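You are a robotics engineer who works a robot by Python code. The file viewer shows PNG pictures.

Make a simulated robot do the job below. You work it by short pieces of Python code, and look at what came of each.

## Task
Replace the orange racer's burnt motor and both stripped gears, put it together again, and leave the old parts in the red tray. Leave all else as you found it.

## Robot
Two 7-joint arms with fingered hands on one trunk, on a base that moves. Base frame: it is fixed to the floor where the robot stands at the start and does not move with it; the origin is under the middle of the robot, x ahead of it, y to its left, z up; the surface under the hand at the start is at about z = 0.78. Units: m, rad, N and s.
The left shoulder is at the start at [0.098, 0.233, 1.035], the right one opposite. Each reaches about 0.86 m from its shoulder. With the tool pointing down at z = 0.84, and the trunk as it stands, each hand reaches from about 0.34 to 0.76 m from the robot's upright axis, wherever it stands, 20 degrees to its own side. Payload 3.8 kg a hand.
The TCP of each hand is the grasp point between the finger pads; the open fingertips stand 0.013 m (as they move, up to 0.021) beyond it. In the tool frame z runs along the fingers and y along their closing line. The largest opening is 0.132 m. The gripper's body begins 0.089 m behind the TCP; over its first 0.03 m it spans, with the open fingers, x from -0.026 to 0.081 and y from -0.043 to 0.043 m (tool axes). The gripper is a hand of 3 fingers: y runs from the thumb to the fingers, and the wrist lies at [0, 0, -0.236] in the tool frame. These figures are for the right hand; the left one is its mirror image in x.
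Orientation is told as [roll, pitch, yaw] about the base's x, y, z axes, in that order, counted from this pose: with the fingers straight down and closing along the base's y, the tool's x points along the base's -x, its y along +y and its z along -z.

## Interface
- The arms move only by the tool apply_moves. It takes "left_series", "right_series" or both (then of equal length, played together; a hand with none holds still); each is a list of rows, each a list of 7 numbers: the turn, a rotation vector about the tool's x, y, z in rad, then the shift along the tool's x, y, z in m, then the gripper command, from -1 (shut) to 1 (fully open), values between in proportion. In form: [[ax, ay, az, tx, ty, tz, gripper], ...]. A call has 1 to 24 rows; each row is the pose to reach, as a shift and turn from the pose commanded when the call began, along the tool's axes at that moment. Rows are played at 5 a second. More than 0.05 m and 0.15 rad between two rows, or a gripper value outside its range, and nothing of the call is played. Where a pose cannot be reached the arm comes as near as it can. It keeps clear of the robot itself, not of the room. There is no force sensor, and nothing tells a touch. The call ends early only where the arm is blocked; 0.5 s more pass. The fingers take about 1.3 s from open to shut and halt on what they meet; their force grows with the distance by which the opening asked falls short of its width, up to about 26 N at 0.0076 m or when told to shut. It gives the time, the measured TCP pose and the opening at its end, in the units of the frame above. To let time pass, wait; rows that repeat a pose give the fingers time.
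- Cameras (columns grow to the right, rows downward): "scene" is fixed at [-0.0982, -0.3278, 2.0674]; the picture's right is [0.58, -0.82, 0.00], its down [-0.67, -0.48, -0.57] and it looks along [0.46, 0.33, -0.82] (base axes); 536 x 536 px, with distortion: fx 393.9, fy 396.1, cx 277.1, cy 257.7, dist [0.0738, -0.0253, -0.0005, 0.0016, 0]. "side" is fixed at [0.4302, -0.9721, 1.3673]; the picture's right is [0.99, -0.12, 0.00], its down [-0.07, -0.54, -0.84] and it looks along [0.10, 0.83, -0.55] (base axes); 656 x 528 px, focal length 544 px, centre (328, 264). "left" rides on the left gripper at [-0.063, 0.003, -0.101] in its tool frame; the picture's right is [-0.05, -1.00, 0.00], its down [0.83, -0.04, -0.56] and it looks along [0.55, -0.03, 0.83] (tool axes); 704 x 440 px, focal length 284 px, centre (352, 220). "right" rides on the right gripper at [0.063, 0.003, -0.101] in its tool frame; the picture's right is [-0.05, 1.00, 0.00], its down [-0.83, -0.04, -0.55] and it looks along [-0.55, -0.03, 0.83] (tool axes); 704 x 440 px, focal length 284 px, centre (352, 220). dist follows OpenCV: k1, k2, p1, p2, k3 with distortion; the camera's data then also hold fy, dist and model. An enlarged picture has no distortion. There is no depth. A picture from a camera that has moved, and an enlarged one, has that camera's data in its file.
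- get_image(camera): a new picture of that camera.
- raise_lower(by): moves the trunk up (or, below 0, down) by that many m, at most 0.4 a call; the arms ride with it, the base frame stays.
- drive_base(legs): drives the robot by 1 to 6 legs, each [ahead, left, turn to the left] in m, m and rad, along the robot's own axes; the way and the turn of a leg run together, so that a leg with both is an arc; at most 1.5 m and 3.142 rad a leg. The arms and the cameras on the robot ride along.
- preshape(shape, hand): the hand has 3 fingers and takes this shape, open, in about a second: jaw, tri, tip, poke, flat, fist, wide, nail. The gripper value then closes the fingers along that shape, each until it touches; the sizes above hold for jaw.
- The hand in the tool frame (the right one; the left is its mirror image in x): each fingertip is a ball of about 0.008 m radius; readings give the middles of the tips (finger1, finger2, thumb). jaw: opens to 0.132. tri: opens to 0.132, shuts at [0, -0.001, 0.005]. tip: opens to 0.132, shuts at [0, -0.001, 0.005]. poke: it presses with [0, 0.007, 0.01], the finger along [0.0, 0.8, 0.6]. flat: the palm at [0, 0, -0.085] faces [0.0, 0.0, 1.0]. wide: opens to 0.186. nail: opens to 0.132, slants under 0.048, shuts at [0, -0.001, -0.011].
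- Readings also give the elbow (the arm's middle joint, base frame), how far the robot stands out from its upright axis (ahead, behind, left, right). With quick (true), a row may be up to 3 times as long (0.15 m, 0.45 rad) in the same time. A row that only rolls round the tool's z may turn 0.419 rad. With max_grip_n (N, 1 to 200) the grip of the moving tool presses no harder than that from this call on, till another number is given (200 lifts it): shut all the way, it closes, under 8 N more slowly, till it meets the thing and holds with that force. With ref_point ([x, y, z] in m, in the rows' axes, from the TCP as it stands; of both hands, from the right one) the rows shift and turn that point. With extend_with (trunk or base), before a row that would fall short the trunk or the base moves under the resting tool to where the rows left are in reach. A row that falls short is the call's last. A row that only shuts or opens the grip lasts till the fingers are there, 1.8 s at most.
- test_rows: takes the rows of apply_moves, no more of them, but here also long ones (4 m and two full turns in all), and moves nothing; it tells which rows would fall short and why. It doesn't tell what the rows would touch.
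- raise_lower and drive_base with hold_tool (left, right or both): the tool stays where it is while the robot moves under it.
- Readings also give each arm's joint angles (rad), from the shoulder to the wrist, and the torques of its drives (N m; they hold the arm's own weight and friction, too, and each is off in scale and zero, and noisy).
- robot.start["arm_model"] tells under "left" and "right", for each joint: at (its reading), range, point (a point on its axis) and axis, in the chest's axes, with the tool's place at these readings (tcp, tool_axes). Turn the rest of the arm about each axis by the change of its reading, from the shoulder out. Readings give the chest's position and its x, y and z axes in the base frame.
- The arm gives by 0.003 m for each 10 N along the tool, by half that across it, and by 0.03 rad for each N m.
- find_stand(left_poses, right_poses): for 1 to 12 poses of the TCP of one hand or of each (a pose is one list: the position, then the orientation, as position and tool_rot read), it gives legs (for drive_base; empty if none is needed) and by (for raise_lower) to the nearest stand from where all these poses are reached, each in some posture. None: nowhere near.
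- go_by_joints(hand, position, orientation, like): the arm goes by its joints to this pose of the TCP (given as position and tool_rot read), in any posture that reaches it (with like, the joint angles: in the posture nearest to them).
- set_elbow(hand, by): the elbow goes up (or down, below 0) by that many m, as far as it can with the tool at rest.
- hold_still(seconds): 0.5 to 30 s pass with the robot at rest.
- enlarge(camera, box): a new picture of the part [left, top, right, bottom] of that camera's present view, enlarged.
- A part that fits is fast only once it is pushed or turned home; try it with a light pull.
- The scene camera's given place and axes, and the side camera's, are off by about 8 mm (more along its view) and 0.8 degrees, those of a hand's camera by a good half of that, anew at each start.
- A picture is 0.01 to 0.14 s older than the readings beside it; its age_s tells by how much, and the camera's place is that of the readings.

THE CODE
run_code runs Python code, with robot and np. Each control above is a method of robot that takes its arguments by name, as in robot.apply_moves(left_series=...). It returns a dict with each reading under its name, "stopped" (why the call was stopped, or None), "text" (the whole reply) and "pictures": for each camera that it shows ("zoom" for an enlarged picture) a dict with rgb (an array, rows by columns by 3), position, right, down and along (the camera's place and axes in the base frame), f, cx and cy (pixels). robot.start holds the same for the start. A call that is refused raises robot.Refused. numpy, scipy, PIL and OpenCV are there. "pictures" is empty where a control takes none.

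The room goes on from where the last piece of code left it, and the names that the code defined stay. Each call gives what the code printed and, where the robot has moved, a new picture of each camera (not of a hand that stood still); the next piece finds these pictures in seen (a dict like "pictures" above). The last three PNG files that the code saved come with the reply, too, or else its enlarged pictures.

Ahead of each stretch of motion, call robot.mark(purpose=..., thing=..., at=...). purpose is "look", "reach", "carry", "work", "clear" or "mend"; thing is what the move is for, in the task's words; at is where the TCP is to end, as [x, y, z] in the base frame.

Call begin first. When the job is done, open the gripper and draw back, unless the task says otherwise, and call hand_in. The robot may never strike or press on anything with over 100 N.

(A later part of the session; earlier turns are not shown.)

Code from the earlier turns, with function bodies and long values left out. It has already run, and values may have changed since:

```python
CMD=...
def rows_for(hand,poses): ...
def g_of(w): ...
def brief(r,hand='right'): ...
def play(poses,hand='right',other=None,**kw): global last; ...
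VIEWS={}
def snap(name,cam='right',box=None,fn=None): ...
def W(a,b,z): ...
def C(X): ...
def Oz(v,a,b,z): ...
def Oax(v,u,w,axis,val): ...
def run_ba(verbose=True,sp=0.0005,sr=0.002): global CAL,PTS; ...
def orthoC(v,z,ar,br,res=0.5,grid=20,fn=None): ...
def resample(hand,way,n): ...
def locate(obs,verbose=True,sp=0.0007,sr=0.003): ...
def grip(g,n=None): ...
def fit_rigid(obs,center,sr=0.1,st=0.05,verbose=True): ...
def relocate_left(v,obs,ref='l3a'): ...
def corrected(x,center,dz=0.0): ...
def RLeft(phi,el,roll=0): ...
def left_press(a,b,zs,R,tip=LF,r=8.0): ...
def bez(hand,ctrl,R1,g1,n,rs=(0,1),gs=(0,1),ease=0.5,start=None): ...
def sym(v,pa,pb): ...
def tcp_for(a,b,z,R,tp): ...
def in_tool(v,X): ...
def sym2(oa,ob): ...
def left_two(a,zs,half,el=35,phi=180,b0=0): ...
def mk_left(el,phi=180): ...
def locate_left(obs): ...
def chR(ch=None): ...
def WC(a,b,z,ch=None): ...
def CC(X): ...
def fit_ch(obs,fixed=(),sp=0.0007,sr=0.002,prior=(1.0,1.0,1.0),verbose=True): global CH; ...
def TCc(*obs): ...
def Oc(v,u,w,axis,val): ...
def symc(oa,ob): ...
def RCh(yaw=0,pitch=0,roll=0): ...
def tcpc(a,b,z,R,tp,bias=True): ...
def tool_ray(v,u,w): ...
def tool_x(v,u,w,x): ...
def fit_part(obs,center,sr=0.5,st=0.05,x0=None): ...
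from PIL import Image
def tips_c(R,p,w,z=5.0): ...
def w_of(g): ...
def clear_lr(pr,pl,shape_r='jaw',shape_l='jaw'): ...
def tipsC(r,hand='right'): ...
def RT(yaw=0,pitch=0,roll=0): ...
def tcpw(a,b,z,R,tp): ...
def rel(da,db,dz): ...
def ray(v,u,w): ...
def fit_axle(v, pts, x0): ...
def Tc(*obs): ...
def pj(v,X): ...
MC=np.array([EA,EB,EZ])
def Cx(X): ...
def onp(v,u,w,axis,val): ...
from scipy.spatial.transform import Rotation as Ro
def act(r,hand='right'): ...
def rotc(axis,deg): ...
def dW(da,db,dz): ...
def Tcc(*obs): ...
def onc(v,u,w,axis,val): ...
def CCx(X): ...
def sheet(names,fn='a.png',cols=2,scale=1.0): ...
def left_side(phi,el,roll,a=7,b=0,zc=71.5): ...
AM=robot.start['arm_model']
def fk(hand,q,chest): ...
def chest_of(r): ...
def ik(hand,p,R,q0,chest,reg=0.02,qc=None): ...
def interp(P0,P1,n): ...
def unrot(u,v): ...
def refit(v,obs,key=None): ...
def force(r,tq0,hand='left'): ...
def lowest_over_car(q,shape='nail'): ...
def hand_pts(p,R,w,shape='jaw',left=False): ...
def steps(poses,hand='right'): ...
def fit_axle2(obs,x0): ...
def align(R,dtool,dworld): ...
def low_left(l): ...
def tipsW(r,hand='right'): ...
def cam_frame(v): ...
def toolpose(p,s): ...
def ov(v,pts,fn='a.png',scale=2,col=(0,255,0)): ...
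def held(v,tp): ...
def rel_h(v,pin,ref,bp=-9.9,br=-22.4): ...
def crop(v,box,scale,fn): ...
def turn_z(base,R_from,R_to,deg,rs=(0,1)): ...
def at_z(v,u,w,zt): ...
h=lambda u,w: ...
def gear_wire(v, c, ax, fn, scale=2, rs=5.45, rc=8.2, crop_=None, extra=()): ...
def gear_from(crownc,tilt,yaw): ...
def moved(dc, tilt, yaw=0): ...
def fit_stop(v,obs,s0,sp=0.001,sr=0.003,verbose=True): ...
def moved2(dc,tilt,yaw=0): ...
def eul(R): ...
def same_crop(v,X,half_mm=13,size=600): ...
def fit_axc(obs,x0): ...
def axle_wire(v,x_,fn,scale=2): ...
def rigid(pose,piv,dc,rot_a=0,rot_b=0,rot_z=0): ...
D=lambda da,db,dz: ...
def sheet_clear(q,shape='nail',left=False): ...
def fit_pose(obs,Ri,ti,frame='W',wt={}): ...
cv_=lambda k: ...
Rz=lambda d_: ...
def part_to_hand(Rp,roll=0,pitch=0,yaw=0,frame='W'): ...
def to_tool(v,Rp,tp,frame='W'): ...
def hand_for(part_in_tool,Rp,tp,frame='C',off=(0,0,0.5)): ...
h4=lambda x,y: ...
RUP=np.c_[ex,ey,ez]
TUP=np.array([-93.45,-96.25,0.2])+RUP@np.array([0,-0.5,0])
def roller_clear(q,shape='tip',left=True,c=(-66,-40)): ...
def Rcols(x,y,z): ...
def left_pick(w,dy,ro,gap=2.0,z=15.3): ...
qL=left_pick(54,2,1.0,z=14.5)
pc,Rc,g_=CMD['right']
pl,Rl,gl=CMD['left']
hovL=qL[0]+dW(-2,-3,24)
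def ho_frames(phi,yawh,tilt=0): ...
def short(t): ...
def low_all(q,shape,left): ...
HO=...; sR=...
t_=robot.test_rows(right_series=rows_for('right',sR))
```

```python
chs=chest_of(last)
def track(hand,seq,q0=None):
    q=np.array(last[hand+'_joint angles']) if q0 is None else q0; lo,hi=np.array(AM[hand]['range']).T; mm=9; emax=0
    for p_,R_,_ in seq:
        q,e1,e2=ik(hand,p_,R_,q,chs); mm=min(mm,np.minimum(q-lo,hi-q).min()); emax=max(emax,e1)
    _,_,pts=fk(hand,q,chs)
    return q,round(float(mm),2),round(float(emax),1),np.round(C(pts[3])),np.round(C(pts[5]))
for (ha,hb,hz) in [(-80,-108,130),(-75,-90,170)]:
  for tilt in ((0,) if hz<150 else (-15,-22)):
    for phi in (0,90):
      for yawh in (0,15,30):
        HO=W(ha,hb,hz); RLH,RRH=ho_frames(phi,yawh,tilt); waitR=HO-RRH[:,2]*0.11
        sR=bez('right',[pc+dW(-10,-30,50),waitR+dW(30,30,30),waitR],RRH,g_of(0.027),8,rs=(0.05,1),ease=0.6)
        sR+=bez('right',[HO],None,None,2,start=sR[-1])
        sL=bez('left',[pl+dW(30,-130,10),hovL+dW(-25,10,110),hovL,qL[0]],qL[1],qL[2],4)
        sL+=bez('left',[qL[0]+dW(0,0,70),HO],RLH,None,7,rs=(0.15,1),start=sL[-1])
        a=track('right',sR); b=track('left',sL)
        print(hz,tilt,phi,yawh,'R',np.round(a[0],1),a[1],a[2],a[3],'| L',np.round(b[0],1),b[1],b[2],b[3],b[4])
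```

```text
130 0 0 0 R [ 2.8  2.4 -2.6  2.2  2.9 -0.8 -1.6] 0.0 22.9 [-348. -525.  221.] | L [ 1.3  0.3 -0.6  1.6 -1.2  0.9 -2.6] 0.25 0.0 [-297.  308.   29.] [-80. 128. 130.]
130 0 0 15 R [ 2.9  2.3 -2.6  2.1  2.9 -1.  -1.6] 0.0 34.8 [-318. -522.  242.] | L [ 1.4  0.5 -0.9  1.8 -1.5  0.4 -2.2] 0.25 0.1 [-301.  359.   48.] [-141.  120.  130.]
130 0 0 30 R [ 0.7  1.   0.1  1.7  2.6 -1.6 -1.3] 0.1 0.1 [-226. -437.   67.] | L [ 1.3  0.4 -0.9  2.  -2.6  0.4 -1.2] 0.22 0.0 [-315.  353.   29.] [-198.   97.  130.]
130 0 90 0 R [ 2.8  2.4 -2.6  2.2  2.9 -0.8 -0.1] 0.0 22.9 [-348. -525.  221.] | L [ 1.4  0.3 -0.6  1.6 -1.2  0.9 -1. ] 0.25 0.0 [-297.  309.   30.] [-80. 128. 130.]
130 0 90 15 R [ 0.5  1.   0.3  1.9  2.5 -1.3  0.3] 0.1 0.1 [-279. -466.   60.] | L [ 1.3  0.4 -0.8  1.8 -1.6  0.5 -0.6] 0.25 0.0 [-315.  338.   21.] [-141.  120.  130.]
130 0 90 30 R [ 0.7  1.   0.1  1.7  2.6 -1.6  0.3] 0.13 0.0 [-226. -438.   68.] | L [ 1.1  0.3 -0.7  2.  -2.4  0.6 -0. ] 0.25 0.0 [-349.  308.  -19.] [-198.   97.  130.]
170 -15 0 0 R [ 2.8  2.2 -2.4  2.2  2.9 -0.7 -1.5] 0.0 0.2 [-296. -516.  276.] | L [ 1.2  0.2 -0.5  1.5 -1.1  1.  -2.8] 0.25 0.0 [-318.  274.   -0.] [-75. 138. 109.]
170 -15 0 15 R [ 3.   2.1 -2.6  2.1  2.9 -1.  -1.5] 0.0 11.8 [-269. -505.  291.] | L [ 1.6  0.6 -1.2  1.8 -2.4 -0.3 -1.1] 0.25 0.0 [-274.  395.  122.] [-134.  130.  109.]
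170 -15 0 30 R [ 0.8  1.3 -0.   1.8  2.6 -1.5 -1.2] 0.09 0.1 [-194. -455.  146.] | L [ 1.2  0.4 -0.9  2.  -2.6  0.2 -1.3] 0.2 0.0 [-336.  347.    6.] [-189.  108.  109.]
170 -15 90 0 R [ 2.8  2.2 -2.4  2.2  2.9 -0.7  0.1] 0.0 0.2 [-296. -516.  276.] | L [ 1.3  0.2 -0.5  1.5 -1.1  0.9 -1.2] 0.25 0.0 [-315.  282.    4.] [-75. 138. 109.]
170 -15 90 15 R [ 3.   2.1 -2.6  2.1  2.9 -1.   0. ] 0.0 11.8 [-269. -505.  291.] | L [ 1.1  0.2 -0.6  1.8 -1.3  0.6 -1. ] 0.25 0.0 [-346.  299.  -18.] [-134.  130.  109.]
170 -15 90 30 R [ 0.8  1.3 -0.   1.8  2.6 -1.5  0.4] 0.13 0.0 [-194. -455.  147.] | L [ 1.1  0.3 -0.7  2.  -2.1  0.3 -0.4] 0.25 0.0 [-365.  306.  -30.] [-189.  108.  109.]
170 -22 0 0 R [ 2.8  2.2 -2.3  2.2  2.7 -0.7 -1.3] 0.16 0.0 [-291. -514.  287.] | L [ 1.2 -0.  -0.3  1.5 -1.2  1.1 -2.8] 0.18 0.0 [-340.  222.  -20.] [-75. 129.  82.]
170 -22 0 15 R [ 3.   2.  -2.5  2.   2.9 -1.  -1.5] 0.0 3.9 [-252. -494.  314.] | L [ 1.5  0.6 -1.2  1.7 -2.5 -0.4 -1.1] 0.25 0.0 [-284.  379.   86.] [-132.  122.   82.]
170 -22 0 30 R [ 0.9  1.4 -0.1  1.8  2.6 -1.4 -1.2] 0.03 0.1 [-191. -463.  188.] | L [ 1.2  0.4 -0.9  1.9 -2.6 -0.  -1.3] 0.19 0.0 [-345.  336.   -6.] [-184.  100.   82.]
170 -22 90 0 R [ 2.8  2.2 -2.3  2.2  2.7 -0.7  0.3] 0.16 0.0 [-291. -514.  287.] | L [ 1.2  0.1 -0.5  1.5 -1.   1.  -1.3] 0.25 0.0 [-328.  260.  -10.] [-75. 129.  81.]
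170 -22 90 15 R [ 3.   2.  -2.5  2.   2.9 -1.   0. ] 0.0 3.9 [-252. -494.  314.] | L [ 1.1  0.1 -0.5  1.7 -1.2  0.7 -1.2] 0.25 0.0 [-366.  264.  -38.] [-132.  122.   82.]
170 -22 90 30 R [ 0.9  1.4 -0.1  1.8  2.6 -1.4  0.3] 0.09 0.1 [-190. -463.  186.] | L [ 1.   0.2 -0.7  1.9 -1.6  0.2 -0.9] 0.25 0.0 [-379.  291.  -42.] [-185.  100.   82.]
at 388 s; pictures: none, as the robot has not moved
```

```python
for (ha,hb,hz) in [(-75,-90,200),(-60,0,190),(-60,70,170)]:
  for tilt in (0,-12,-25):
    for yawh in (-20,-5,10):
        phi=60
        HO=W(ha,hb,hz); RLH,RRH=ho_frames(phi,yawh,tilt); waitR=HO-RRH[:,2]*0.11
        sR=bez('right',[pc+dW(-10,-30,50),waitR+dW(30,30,30),waitR],RRH,g_of(0.027),8,rs=(0.05,1),ease=0.6)
        sR+=bez('right',[HO],None,None,2,start=sR[-1])
        sL=bez('left',[pl+dW(30,-130,10),hovL+dW(-25,10,110),hovL,qL[0]],qL[1],qL[2],4)
        sL+=bez('left',[qL[0]+dW(0,0,70),HO],RLH,None,7,rs=(0.15,1),start=sL[-1])
        a=track('right',sR); b=track('left',sL)
        print((hb,hz),tilt,yawh,'R',np.round(a[0],1),a[1],a[2],a[3],'| L',np.round(b[0],1),b[1],b[2],b[3],b[4])
```

```text
(-90, 200) 0 -20 R [ 2.9  2.5 -2.5  2.4  2.8 -0.3 -0.4] 0.0 31.0 [-368. -523.  196.] | L [ 1.6  0.2 -0.5  1.2 -1.   1.4 -1.7] 0.25 0.0 [-241.  270.  102.] [  6. 132. 200.]
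(-90, 200) 0 -5 R [ 3.   2.4 -2.5  2.3  2.9 -0.7 -0.5] 0.0 6.2 [-336. -521.  211.] | L [ 1.5  0.3 -0.5  1.5 -1.2  1.  -1.5] 0.25 0.0 [-268.  306.   66.] [-54. 145. 200.]
(-90, 200) 0 10 R [ 3.   2.3 -2.5  2.2  2.9 -0.9 -0.4] 0.0 21.3 [-316. -520.  235.] | L [ 1.4  0.4 -0.6  1.8 -1.5  0.7 -1.1] 0.25 0.0 [-287.  341.   56.] [-116.  143.  200.]
(-90, 200) -12 -20 R [ 2.6  2.4 -2.1  2.5  2.6 -0.3 -0.1] 0.0 18.6 [-354. -529.  269.] | L [ 1.5  0.1 -0.4  1.1 -0.9  1.4 -1.8] 0.25 0.0 [-256.  251.   72.] [  4. 127. 151.]
(-90, 200) -12 -5 R [ 2.8  2.3 -2.4  2.3  2.8 -0.7 -0.3] 0.05 0.1 [-316. -522.  257.] | L [ 1.4  0.2 -0.5  1.5 -1.1  1.  -1.6] 0.25 0.0 [-290.  279.   29.] [-55. 140. 151.]
(-90, 200) -12 10 R [ 3.   2.2 -2.5  2.1  2.9 -0.9 -0.4] 0.0 7.8 [-283. -511.  275.] | L [ 1.3  0.3 -0.5  1.8 -1.3  0.7 -1.4] 0.25 0.0 [-317.  304.    7.] [-115.  138.  151.]
(-90, 200) -25 -20 R [ 2.2  2.3 -1.6  2.5  2.4 -0.4  0.4] 0.0 3.7 [-339. -520.  326.] | L [ 1.4  0.  -0.4  1.1 -0.8  1.4 -1.9] 0.25 0.0 [-274.  224.   47.] [ -2. 111. 100.]
(-90, 200) -25 -5 R [ 2.6  2.2 -2.   2.3  2.6 -0.7  0. ] 0.17 0.0 [-303. -517.  298.] | L [ 1.3  0.  -0.4  1.4 -1.   1.1 -1.8] 0.25 0.0 [-314.  240.    2.] [-56. 123. 100.]
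(-90, 200) -25 10 R [ 2.8  2.  -2.2  2.1  2.8 -1.  -0.3] 0.07 0.1 [-262. -499.  315.] | L [ 1.1  0.1 -0.4  1.7 -1.2  0.8 -1.8] 0.25 0.0 [-351.  247.  -28.] [-112.  121.  100.]
(0, 190) 0 -20 R [ 2.5  1.9 -2.3  2.5  1.7  0.5  0.8] 0.0 8.6 [-220. -474.  330.] | L [ 1.6  0.3 -0.5  1.1 -0.9  1.5 -1.7] 0.25 0.0 [-249.  318.  104.] [ 21. 222. 190.]
(0, 190) 0 -5 R [ 3.   2.1 -2.5  2.4  2.9 -0.2 -0.3] 0.0 31.5 [-271. -506.  288.] | L [ 1.4  0.4 -0.4  1.5 -1.   1.2 -1.6] 0.25 0.0 [-285.  354.   66.] [-39. 235. 190.]
(0, 190) 0 10 R [ 0.8  1.1 -0.   2.   2.5 -0.9 -0. ] 0.13 0.1 [-210. -443.   95.] | L [ 1.3  0.5 -0.5  1.8 -1.2  0.9 -1.3] 0.25 0.0 [-316.  383.   47.] [-101.  233.  190.]
(0, 190) -12 -20 R [ 2.7  1.9 -2.3  2.5  2.3  0.1  0.3] 0.0 2.0 [-238. -485.  329.] | L [ 1.5  0.3 -0.4  1.1 -0.8  1.5 -1.8] 0.25 0.0 [-261.  300.   75.] [ 19. 217. 141.]
(0, 190) -12 -5 R [ 3.   2.  -2.5  2.3  2.9 -0.3 -0.3] 0.0 13.7 [-244. -488.  325.] | L [ 1.3  0.3 -0.4  1.4 -0.9  1.2 -1.7] 0.25 0.0 [-301.  327.   32.] [-40. 230. 141.]
(0, 190) -12 10 R [ 0.9  1.3 -0.1  2.   2.4 -0.9  0.1] 0.09 0.1 [-193. -458.  159.] | L [ 1.2  0.4 -0.4  1.7 -1.1  0.9 -1.5] 0.25 0.0 [-338.  346.    4.] [-100.  228.  141.]
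(0, 190) -25 -20 R [ 2.6  1.9 -2.   2.5  1.4 -0.3  1.4] 0.0 0.1 [-233. -479.  338.] | L [ 1.4  0.2 -0.3  1.  -0.7  1.5 -1.9] 0.25 0.0 [-274.  274.   49.] [ 13. 201.  90.]
(0, 190) -25 -5 R [ 2.5  1.9 -2.   2.3  2.6 -0.4  0.1] 0.23 0.0 [-221. -471.  341.] | L [ 1.2  0.2 -0.3  1.4 -0.8  1.2 -1.8] 0.25 0.0 [-317.  291.    4.] [-41. 213.  90.]
(0, 190) -25 10 R [ 1.5  1.7 -0.8  2.1  2.7 -0.8 -0. ] 0.0 0.4 [-188. -460.  290.] | L [ 1.1  0.2 -0.3  1.6 -1.   0.9 -1.8] 0.25 0.0 [-359.  295.  -28.] [-97. 211.  90.]
(70, 170) 0 -20 R [ 2.4  1.5 -2.3  2.4  2.1  0.8  0.5] 0.0 20.9 [-139. -389.  352.] | L [ 1.6  0.5 -0.4  1.1 -0.8  1.6 -1.8] 0.25 0.0 [-264.  355.  102.] [ 21. 292. 170.]
(70, 170) 0 -5 R [ 0.9  1.3 -0.5  2.2  2.4 -0.2 -0.1] 0.07 0.1 [-182. -446.  154.] | L [ 1.4  0.5 -0.4  1.4 -0.9  1.3 -1.6] 0.25 0.0 [-306.  390.   64.] [-39. 305. 170.]
(70, 170) 0 10 R [ 1.   1.1 -0.3  2.   2.4 -0.7 -0.1] 0.16 0.0 [-173. -410.  100.] | L [ 1.2  0.6 -0.4  1.7 -1.1  1.  -1.5] 0.25 0.0 [-346.  414.   40.] [-101.  303.  170.]
(70, 170) -12 -20 R [ 2.6  1.5 -2.3  2.5  2.4  0.5  0.3] 0.0 10.2 [-158. -401.  376.] | L [ 1.5  0.4 -0.4  1.  -0.7  1.6 -1.8] 0.25 0.0 [-272.  337.   74.] [ 19. 287. 121.]
(70, 170) -12 -5 R [ 1.4  1.6 -1.   2.3  2.5 -0.1  0.1] 0.0 3.5 [-165. -444.  259.] | L [ 1.3  0.4 -0.3  1.4 -0.8  1.3 -1.7] 0.25 0.0 [-318.  364.   32.] [-40. 300. 121.]
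(70, 170) -12 10 R [ 1.1  1.3 -0.5  2.   2.3 -0.7  0.1] 0.15 0.1 [-153. -420.  164.] | L [ 1.1  0.5 -0.3  1.7 -1.   1.  -1.6] 0.25 0.0 [-362.  378.    1.] [-100.  298.  121.]
(70, 170) -25 -20 R [ 2.4  1.6 -1.9  2.4  0.5 -0.3  2.3] 0.0 6.2 [-163. -415.  360.] | L [ 1.4  0.3 -0.3  1.  -0.6  1.7 -1.9] 0.25 0.0 [-282.  312.   48.] [ 13. 271.  70.]
(70, 170) -25 -5 R [ 2.5  1.6 -2.   2.3  2.5 -0.2  0.3] 0.22 0.0 [-164. -415.  361.] | L [ 1.2  0.3 -0.2  1.3 -0.7  1.3 -1.9] 0.25 0.0 [-329.  329.    4.] [-41. 283.  70.]
(70, 170) -25 10 R [ 1.7  1.5 -1.1  2.   2.5 -0.6  0.1] 0.06 0.1 [-140. -416.  276.] | L [ 1.   0.3 -0.2  1.6 -0.9  1.1 -1.8] 0.25 0.0 [-375.  331.  -29.] [-97. 281.  70.]
at 388 s; pictures: none, as the robot has not moved
```

```python
HO=W(-45,-55,222); RLH,RRH=ho_frames(45,-5,-25); waitR=HO-RRH[:,2]*0.165
print(np.round(C(waitR)), np.degrees(Ro.from_matrix(Rc.T@RRH).magnitude()), np.degrees(Ro.from_matrix(qL[1].T@RLH).magnitude()))
sR=bez('right',[pc+dW(-10,-30,80),waitR+dW(30,80,0),waitR],RRH,g_of(0.027),16,rs=(0.05,1),ease=0.6)
sL=bez('left',[pl+dW(30,-130,10),hovL+dW(-25,10,110),hovL],qL[1],qL[2],17,rs=(0,0.8),gs=(0,0.6),ease=0.7)
sR2=sR+[sR[-1]]*6; sL2=[(pl,Rl,gl)]*5+sL
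print(steps(sR2,'right'),steps(sL2,'left'))
print([float(clear_lr(a,b,'nail','tip')[0]) for a,b in zip(sR2,sL2)])
print(robot.test_rows(right_series=rows_for('right',sR2),left_series=rows_for('left',sL2))['text'])
a=track('right',sR); print(np.round(a[0],2),a[1:]); a=track('right',bez('right',[HO],None,None,4,start=sR[-1]),a[0]); print(np.round(a[0],2),a[1:])
b=track('left',sL+[qL]); print(np.round(b[0],2),b[1:])
sL3=bez('left',[qL[0]+dW(-5,-8,110),HO+dW(-20,10,-20),HO],RLH,None,18,rs=(0.15,1),start=qL)
b=track('left',sL3,b[0]); print(np.round(b[0],2),b[1:])
print([float(clear_lr(sR[-1],q,'nail','tip')[0]) for q in sL3]); print([low_all(q,'tip',True) for q in sL3])
n=12
sRt=bez('right',[pc+dW(-10,-30,80),waitR+dW(30,80,0),waitR],RRH,g_of(0.027),10,rs=(0.05,1),ease=0.6); sLt=[(pl,Rl,gl)]*3+bez('left',[pl+dW(30,-130,10),hovL+dW(-25,10,110),hovL,qL[0]],qL[1],qL[2],7)
sLt+=sL3[1::2]; sRt+=[sRt[-1]]*9
sRt+=bez('right',[HO-RRH[:,2]*0.022],None,None,4,start=sRt[-1]); sLt+=[sLt[-1]]*4
print(robot.test_rows(right_series=rows_for('right',sRt),left_series=rows_for('left',sLt))['text'])
```

```text
[ -58. -204.  292.] 80.37841679411936 116.66144421372837
(np.float64(0.025695053494597633), np.float64(0.09229394872353218)) (np.float64(0.028235846926593748), np.float64(0.025504107149706655))
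[185.1, 189.8, 196.5, 205.6, 217.5, 222.3, 218.4, 210.2, 201.3, 190.8, 178.2, 165.6, 153.3, 141.6, 127.9, 113.8, 100.0, 80.6, 66.8, 61.1, 57.9, 56.7]
every row is in reach
left fingertips at the last pose, as now bent (base frame): [[0.428, -0.219, 0.815], [0.413, -0.201, 0.814], [0.376, -0.247, 0.815]]
right fingertips at the last pose, as now bent (base frame): [[0.422, -0.33, 1.1], [0.435, -0.342, 1.084], [0.39, -0.338, 1.061]]
[ 2.73  2.3  -1.8   1.94  2.64 -1.25 -0.16] (0.22, 0.0, array([-330., -525.,  276.]), array([ -77., -417.,  392.]))
[ 2.68  2.01 -2.04  2.18  2.62 -0.65 -0.18] (0.23, 0.0, array([-258., -496.,  324.]), array([ -64., -268.,  322.]))
[ 2.2   0.03 -1.31  1.16 -1.59  1.58 -0.84] (0.2, 0.0, array([-212.,  165.,  252.]), array([-103., -113.,  251.]))
[ 1.35  0.1  -0.32  1.31 -0.9   1.14 -2.07] (0.4, 0.0, array([-292.,  256.,   25.]), array([-26., 158., 122.]))
[61.3, 59.4, 67.7, 95.0, 120.1, 128.2, 137.2, 145.7, 148.5, 148.1, 146.2, 143.7, 143.6, 145.7, 149.1, 152.9, 155.8, 154.8]
[-17.7, -8.5, -3.7, -5.5, 1.3, 2.4, 7.7, 17.2, 27.0, 35.5, 46.0, 56.0, 63.8, 67.7, 71.3, 74.7, 67.2, 45.4]
every row is in reach
left fingertips at the last pose, as now bent (base frame): [[0.494, -0.209, 0.994], [0.476, -0.21, 0.979], [0.454, -0.177, 1.023]]
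right fingertips at the last pose, as now bent (base frame): [[0.471, -0.21, 1.04], [0.485, -0.223, 1.024], [0.44, -0.218, 1.001]]
at 388 s; pictures: scene, side
```

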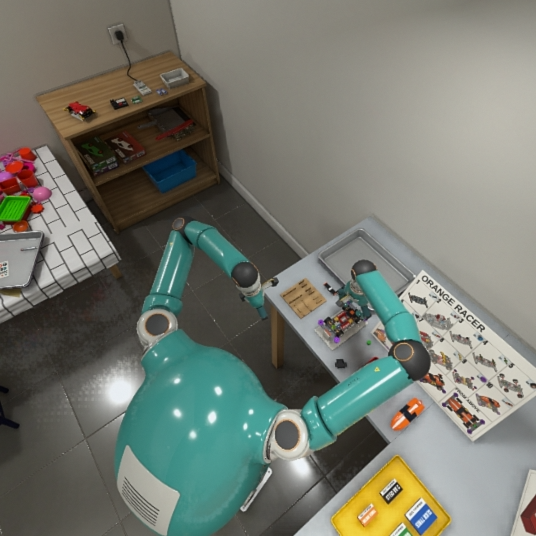

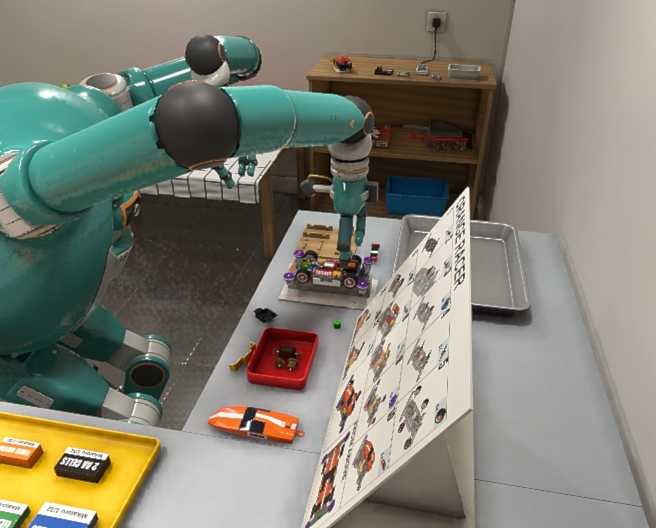

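```python
robot.mark(purpose='mend',thing='upturned front gear cover, to turn it over between the hands',at=list(qL[0]))
r=play(sL2,'left',other=sR2)
brief(r,'right')
print(np.round(r['left_joint angles'],2),np.round(r['right_joint angles'],2),np.round(C(np.array(r['left_elbow']))),np.round(C(np.array(r['right_elbow']))))
print(tipsW(r,'left'))
UPM={'wAo':(13.9,19.9,-7.4),'wAi':(-2,19.9,-7.4),'wBo':(13.9,-19.9,-7.4),'wBi':(-2,-19.9,-7.4),'walAo':(15.85,11.7,-7.4),'walBo':(15.85,-11.7,-7.4),'lugA':(-10.7,9.9,-7.4),'lugB':(-10.7,-9.9,-7.4),'plA':(-15.85,11.9,-1),'plB':(-15.85,-11.9,-1)}
p=snap('l139','left',[222,110,442,247],None)
ov('l139',[W(*(TUP+RUP@np.array(v))) for v in UPM.values()],'a.png')
p=snap('s139','side',[225,255,315,335],'b.png')
```

```text
t 392.6 left pos [ 0.3989 -0.2282  0.8183] err mm [ 0.2 -1.  -0.2] rot err mrad [ 0. -2.  1.] w 0.0533 stopped None
t 392.6 right pos [ 0.4145 -0.3278  1.0726] err mm [0.4 0.  0.9] rot err mrad [ 2.  4. -1.] w 0.0282 stopped None
[ 2.27  0.04 -1.32  1.16 -1.51  1.58 -0.83] [ 2.6   2.29 -1.7   1.94  2.7  -1.23 -0.19] [-214.  160.  275.] [-334. -528.  288.]
[array([-73.7, -89.1,  33.5]), array([-94.1, -77.4,  33.7]), array([-121.5, -143.7,   33.8])]
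at 393 s; pictures: scene, right, left, side, a.png, b.png
```

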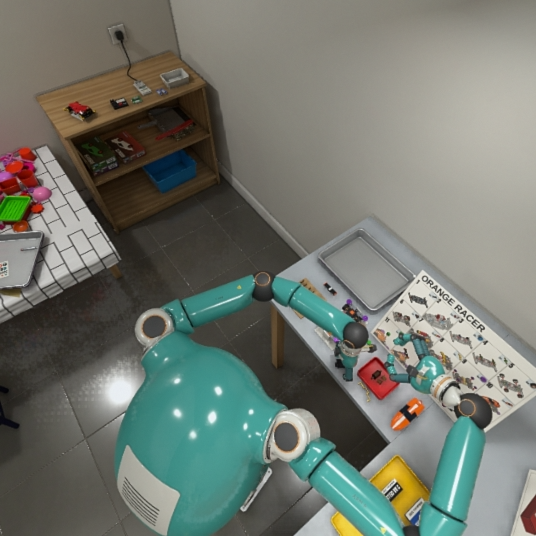

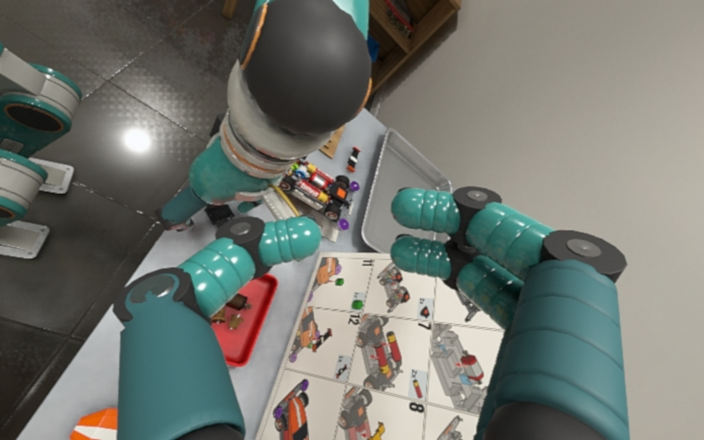

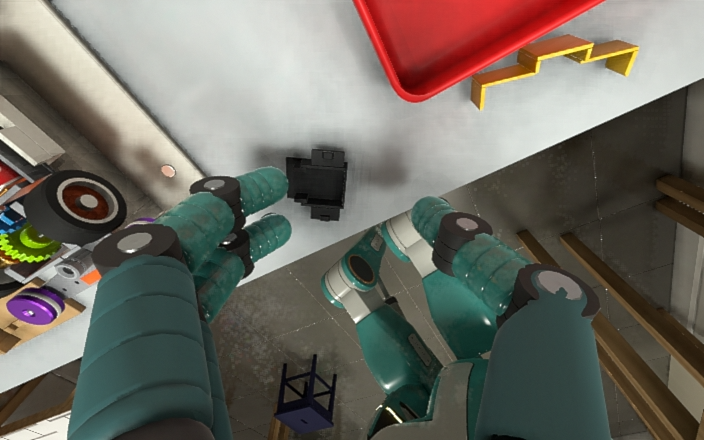

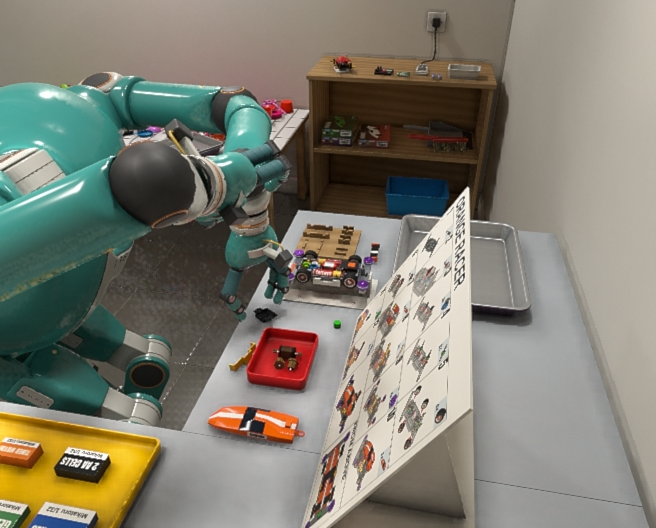

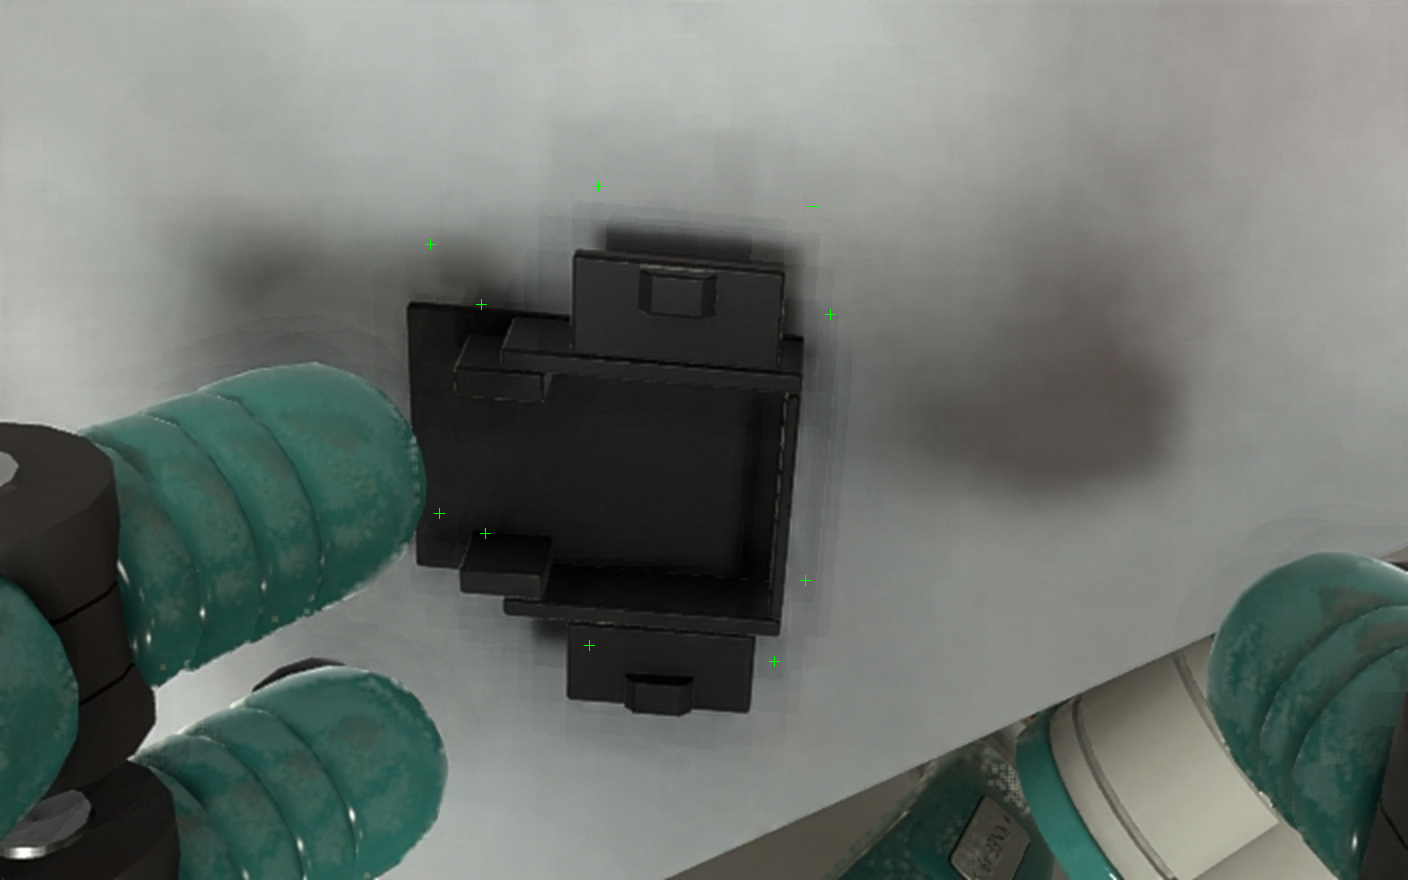

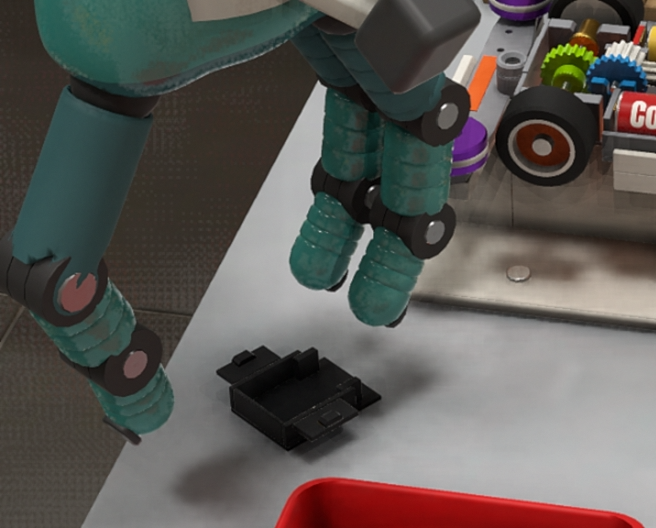

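```python
pL,RL_,_=CMD['left']; tipsL=[pL+RL_@np.array(t) for t in r['left_fingertips']]
def ball_ov(v,cs,fn,rad=8.3,extra=(),scale=2):
    from PIL import ImageDraw
    im=Image.fromarray(VIEWS[v]['rgb']); im=im.resize((im.size[0]*scale,im.size[1]*scale),Image.LANCZOS); dr=ImageDraw.Draw(im)
    for c in cs:
        (u,w),z=pj(v,c); rr=VIEWS[v]['f']*rad/1000/z*scale; u=(u+.5)*scale; w=(w+.5)*scale; dr.ellipse([u-rr,w-rr,u+rr,w+rr],outline=(255,255,0))
    for X_ in extra:
        (u,w),_=pj(v,X_); u=(u+0.5)*scale; w=(w+0.5)*scale; dr.line([u-5,w,u+5,w],fill=(0,255,0)); dr.line([u,w-5,u,w+5],fill=(0,255,0))
    im.save(fn)
cvp=[W(*(TUP+RUP@np.array(v))) for v in UPM.values()]
ball_ov('l139',tipsL,'a.png',extra=cvp); ball_ov('s139',tipsL,'b.png',extra=cvp)
print([np.round(C(t),1) for t in tipsL])
```

```text
[array([-74.2, -88.3,  33.6]), array([-94.6, -76.5,  33.8]), array([-121.9, -142.8,   34.1])]
at 393 s; pictures: a.png, b.png
```

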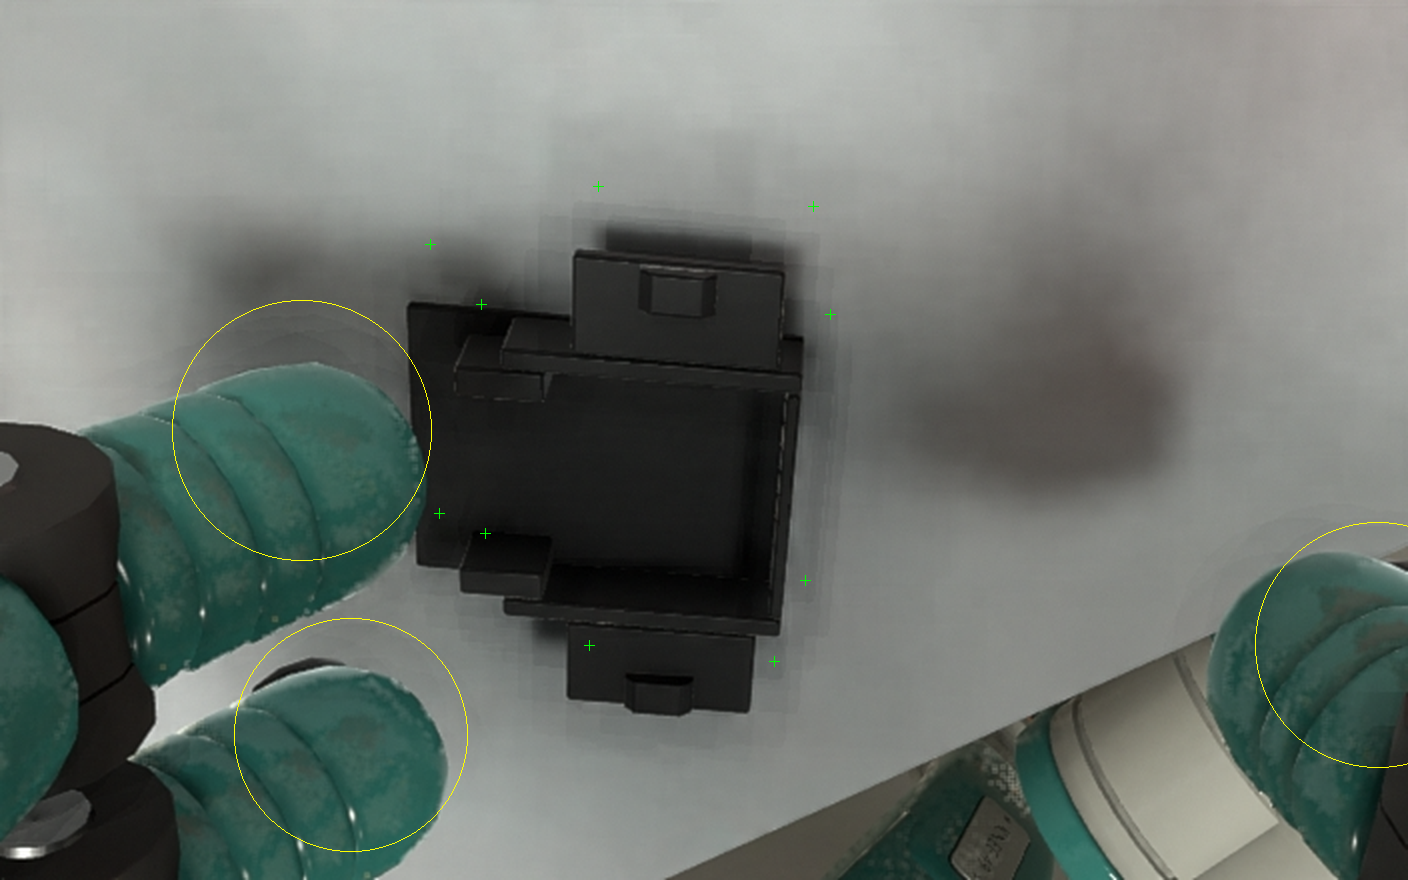

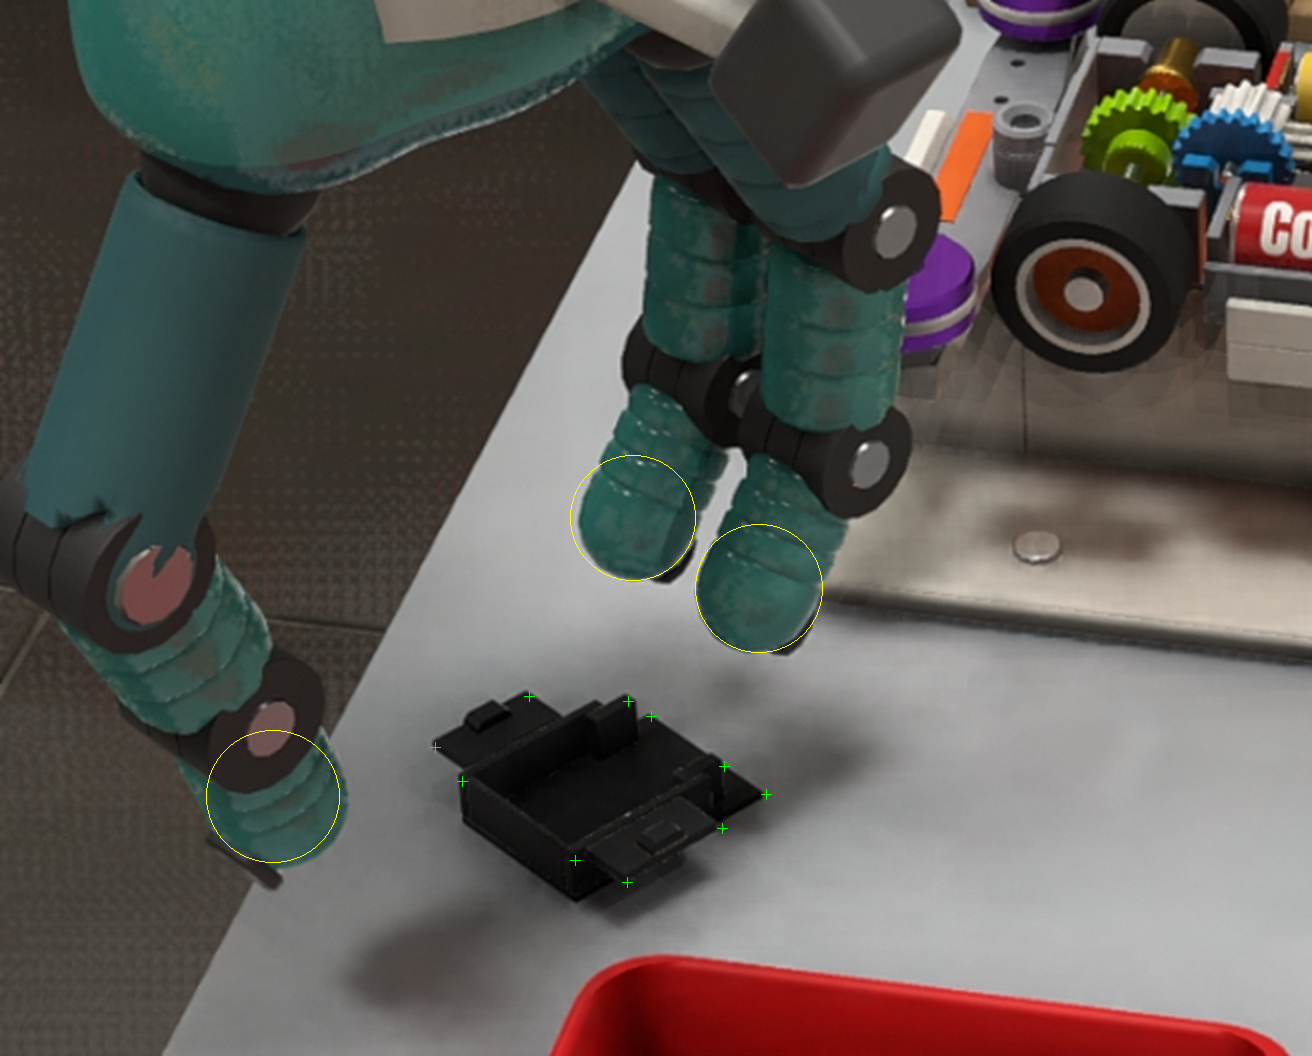

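```python
tgt=qL[0]+dW(-0.3,0.25,0.8)
seq=bez('left',[tgt+dW(-1,-1.5,8),tgt],None,None,5)
print([roller_clear(q,'tip') for q in seq])
r=play(seq+[(tgt,qL[1],g_of(0.016))],'left',max_grip_n=7)
print(tipsW(r,'left'))
p=snap('l140','left',[262,150,442,262],None); p=snap('s140','side',[225,275,305,340],'b.png')
Image.fromarray(np.clip((VIEWS['l140']['rgb']/255.)**0.7*290,0,255).astype('uint8')).resize((1408,880),Image.LANCZOS).save('a.png')
```

```text
[14.8, 13.0, 10.3, 8.2, 6.3]
t 395.6 left pos [ 0.4018 -0.2253  0.7954] err mm [ 0.5 -0.7  0.1] rot err mrad [-1. -2. -0.] w 0.0229 stopped None
[array([ -81.2, -100.8,   12. ]), array([-100.9,  -87.6,   10.5]), array([-110. , -125.2,   12.3])]
at 396 s; pictures: scene, left, side, b.png, a.png
```

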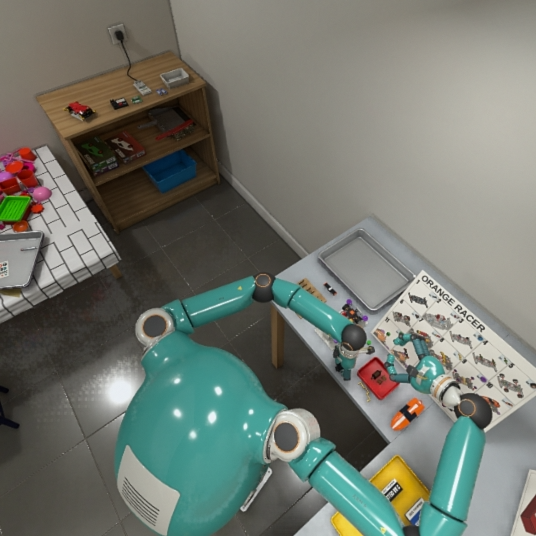

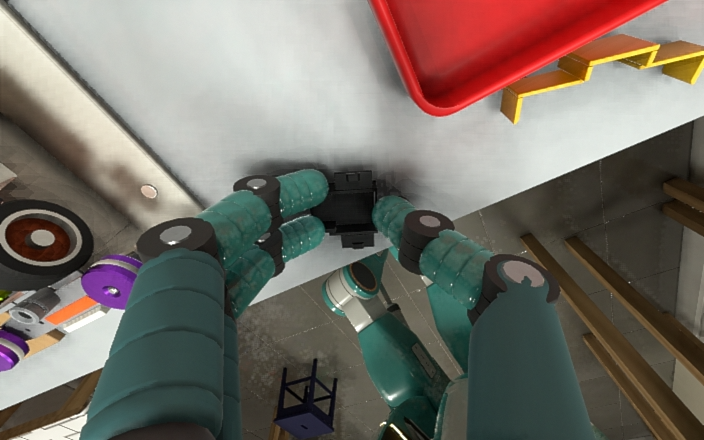

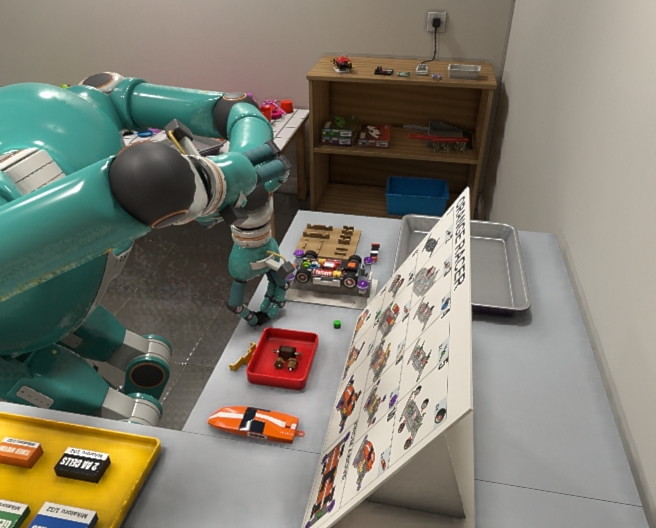

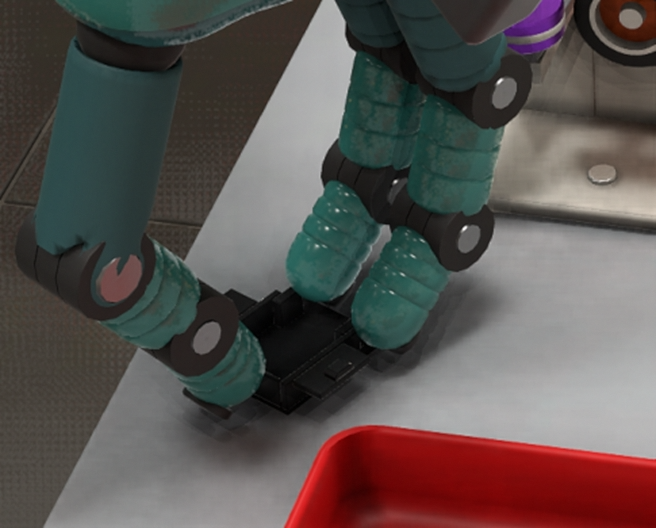

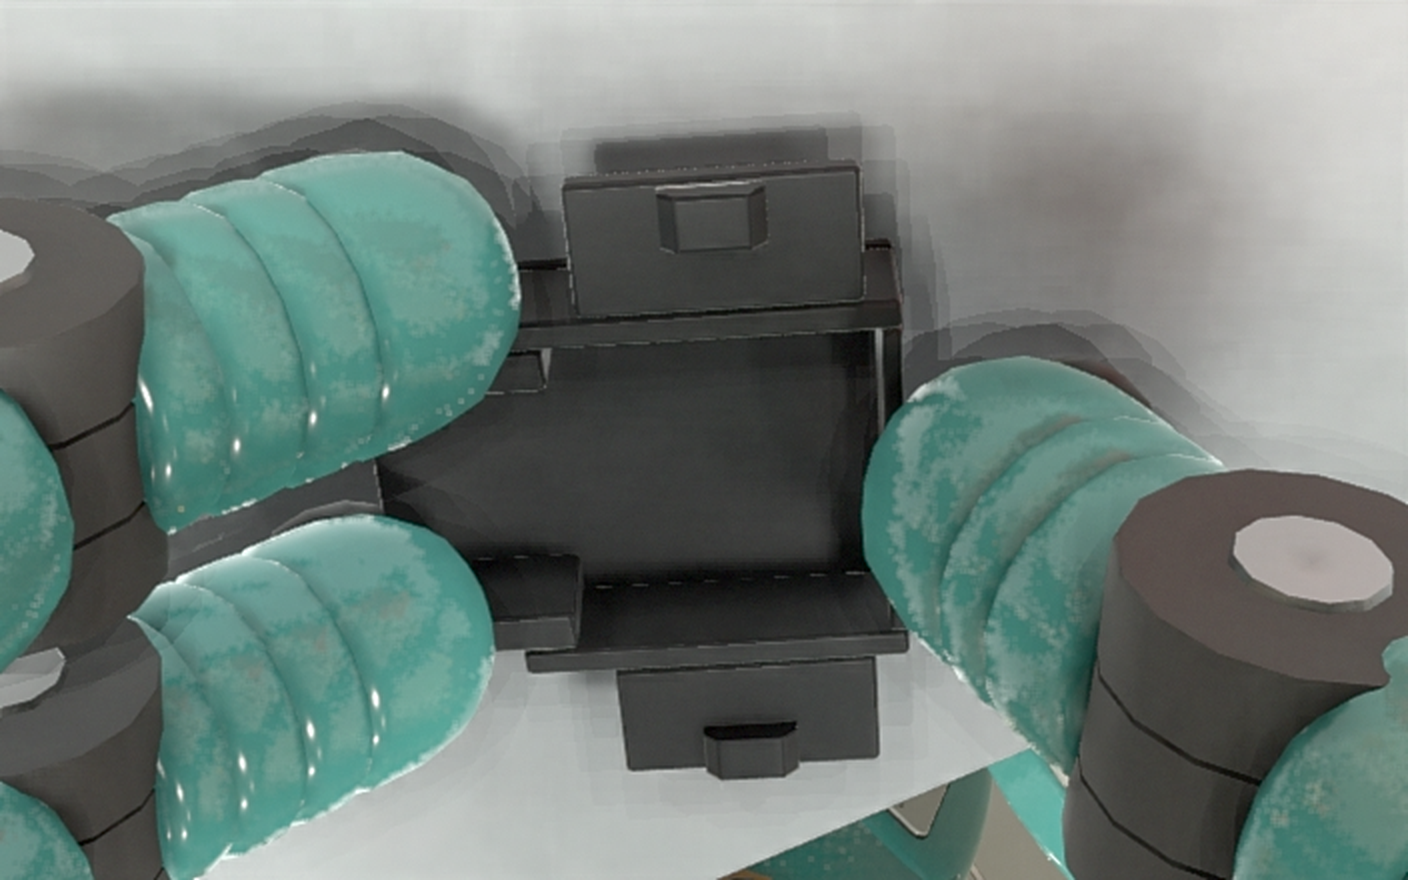

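```python
pl,Rl,gl=CMD['left']
r=play([(pl+dW(0,0,z),Rl,gl) for z in (3,8,15)],'left')
print(np.round(np.array(r['left_fingertips'])*1000,1))
p=snap('l141','left',[262,150,442,262],None); p=snap('s141','side',[225,275,305,340],'b.png')
Image.fromarray(np.clip((VIEWS['l141']['rgb']/255.)**0.7*290,0,255).astype('uint8')).resize((1408,880),Image.LANCZOS).save('a.png')
```

```text
t 396.7 left pos [ 0.4016 -0.2257  0.8112] err mm [ 0.3 -1.1  0.9] rot err mrad [-1. -2. -0.] w 0.017 stopped None
[[-12.1  15.5   5.3]
 [ 11.9  16.5   4.5]
 [  0.1 -16.    4. ]]
at 397 s; pictures: scene, left, side, b.png, a.png
```

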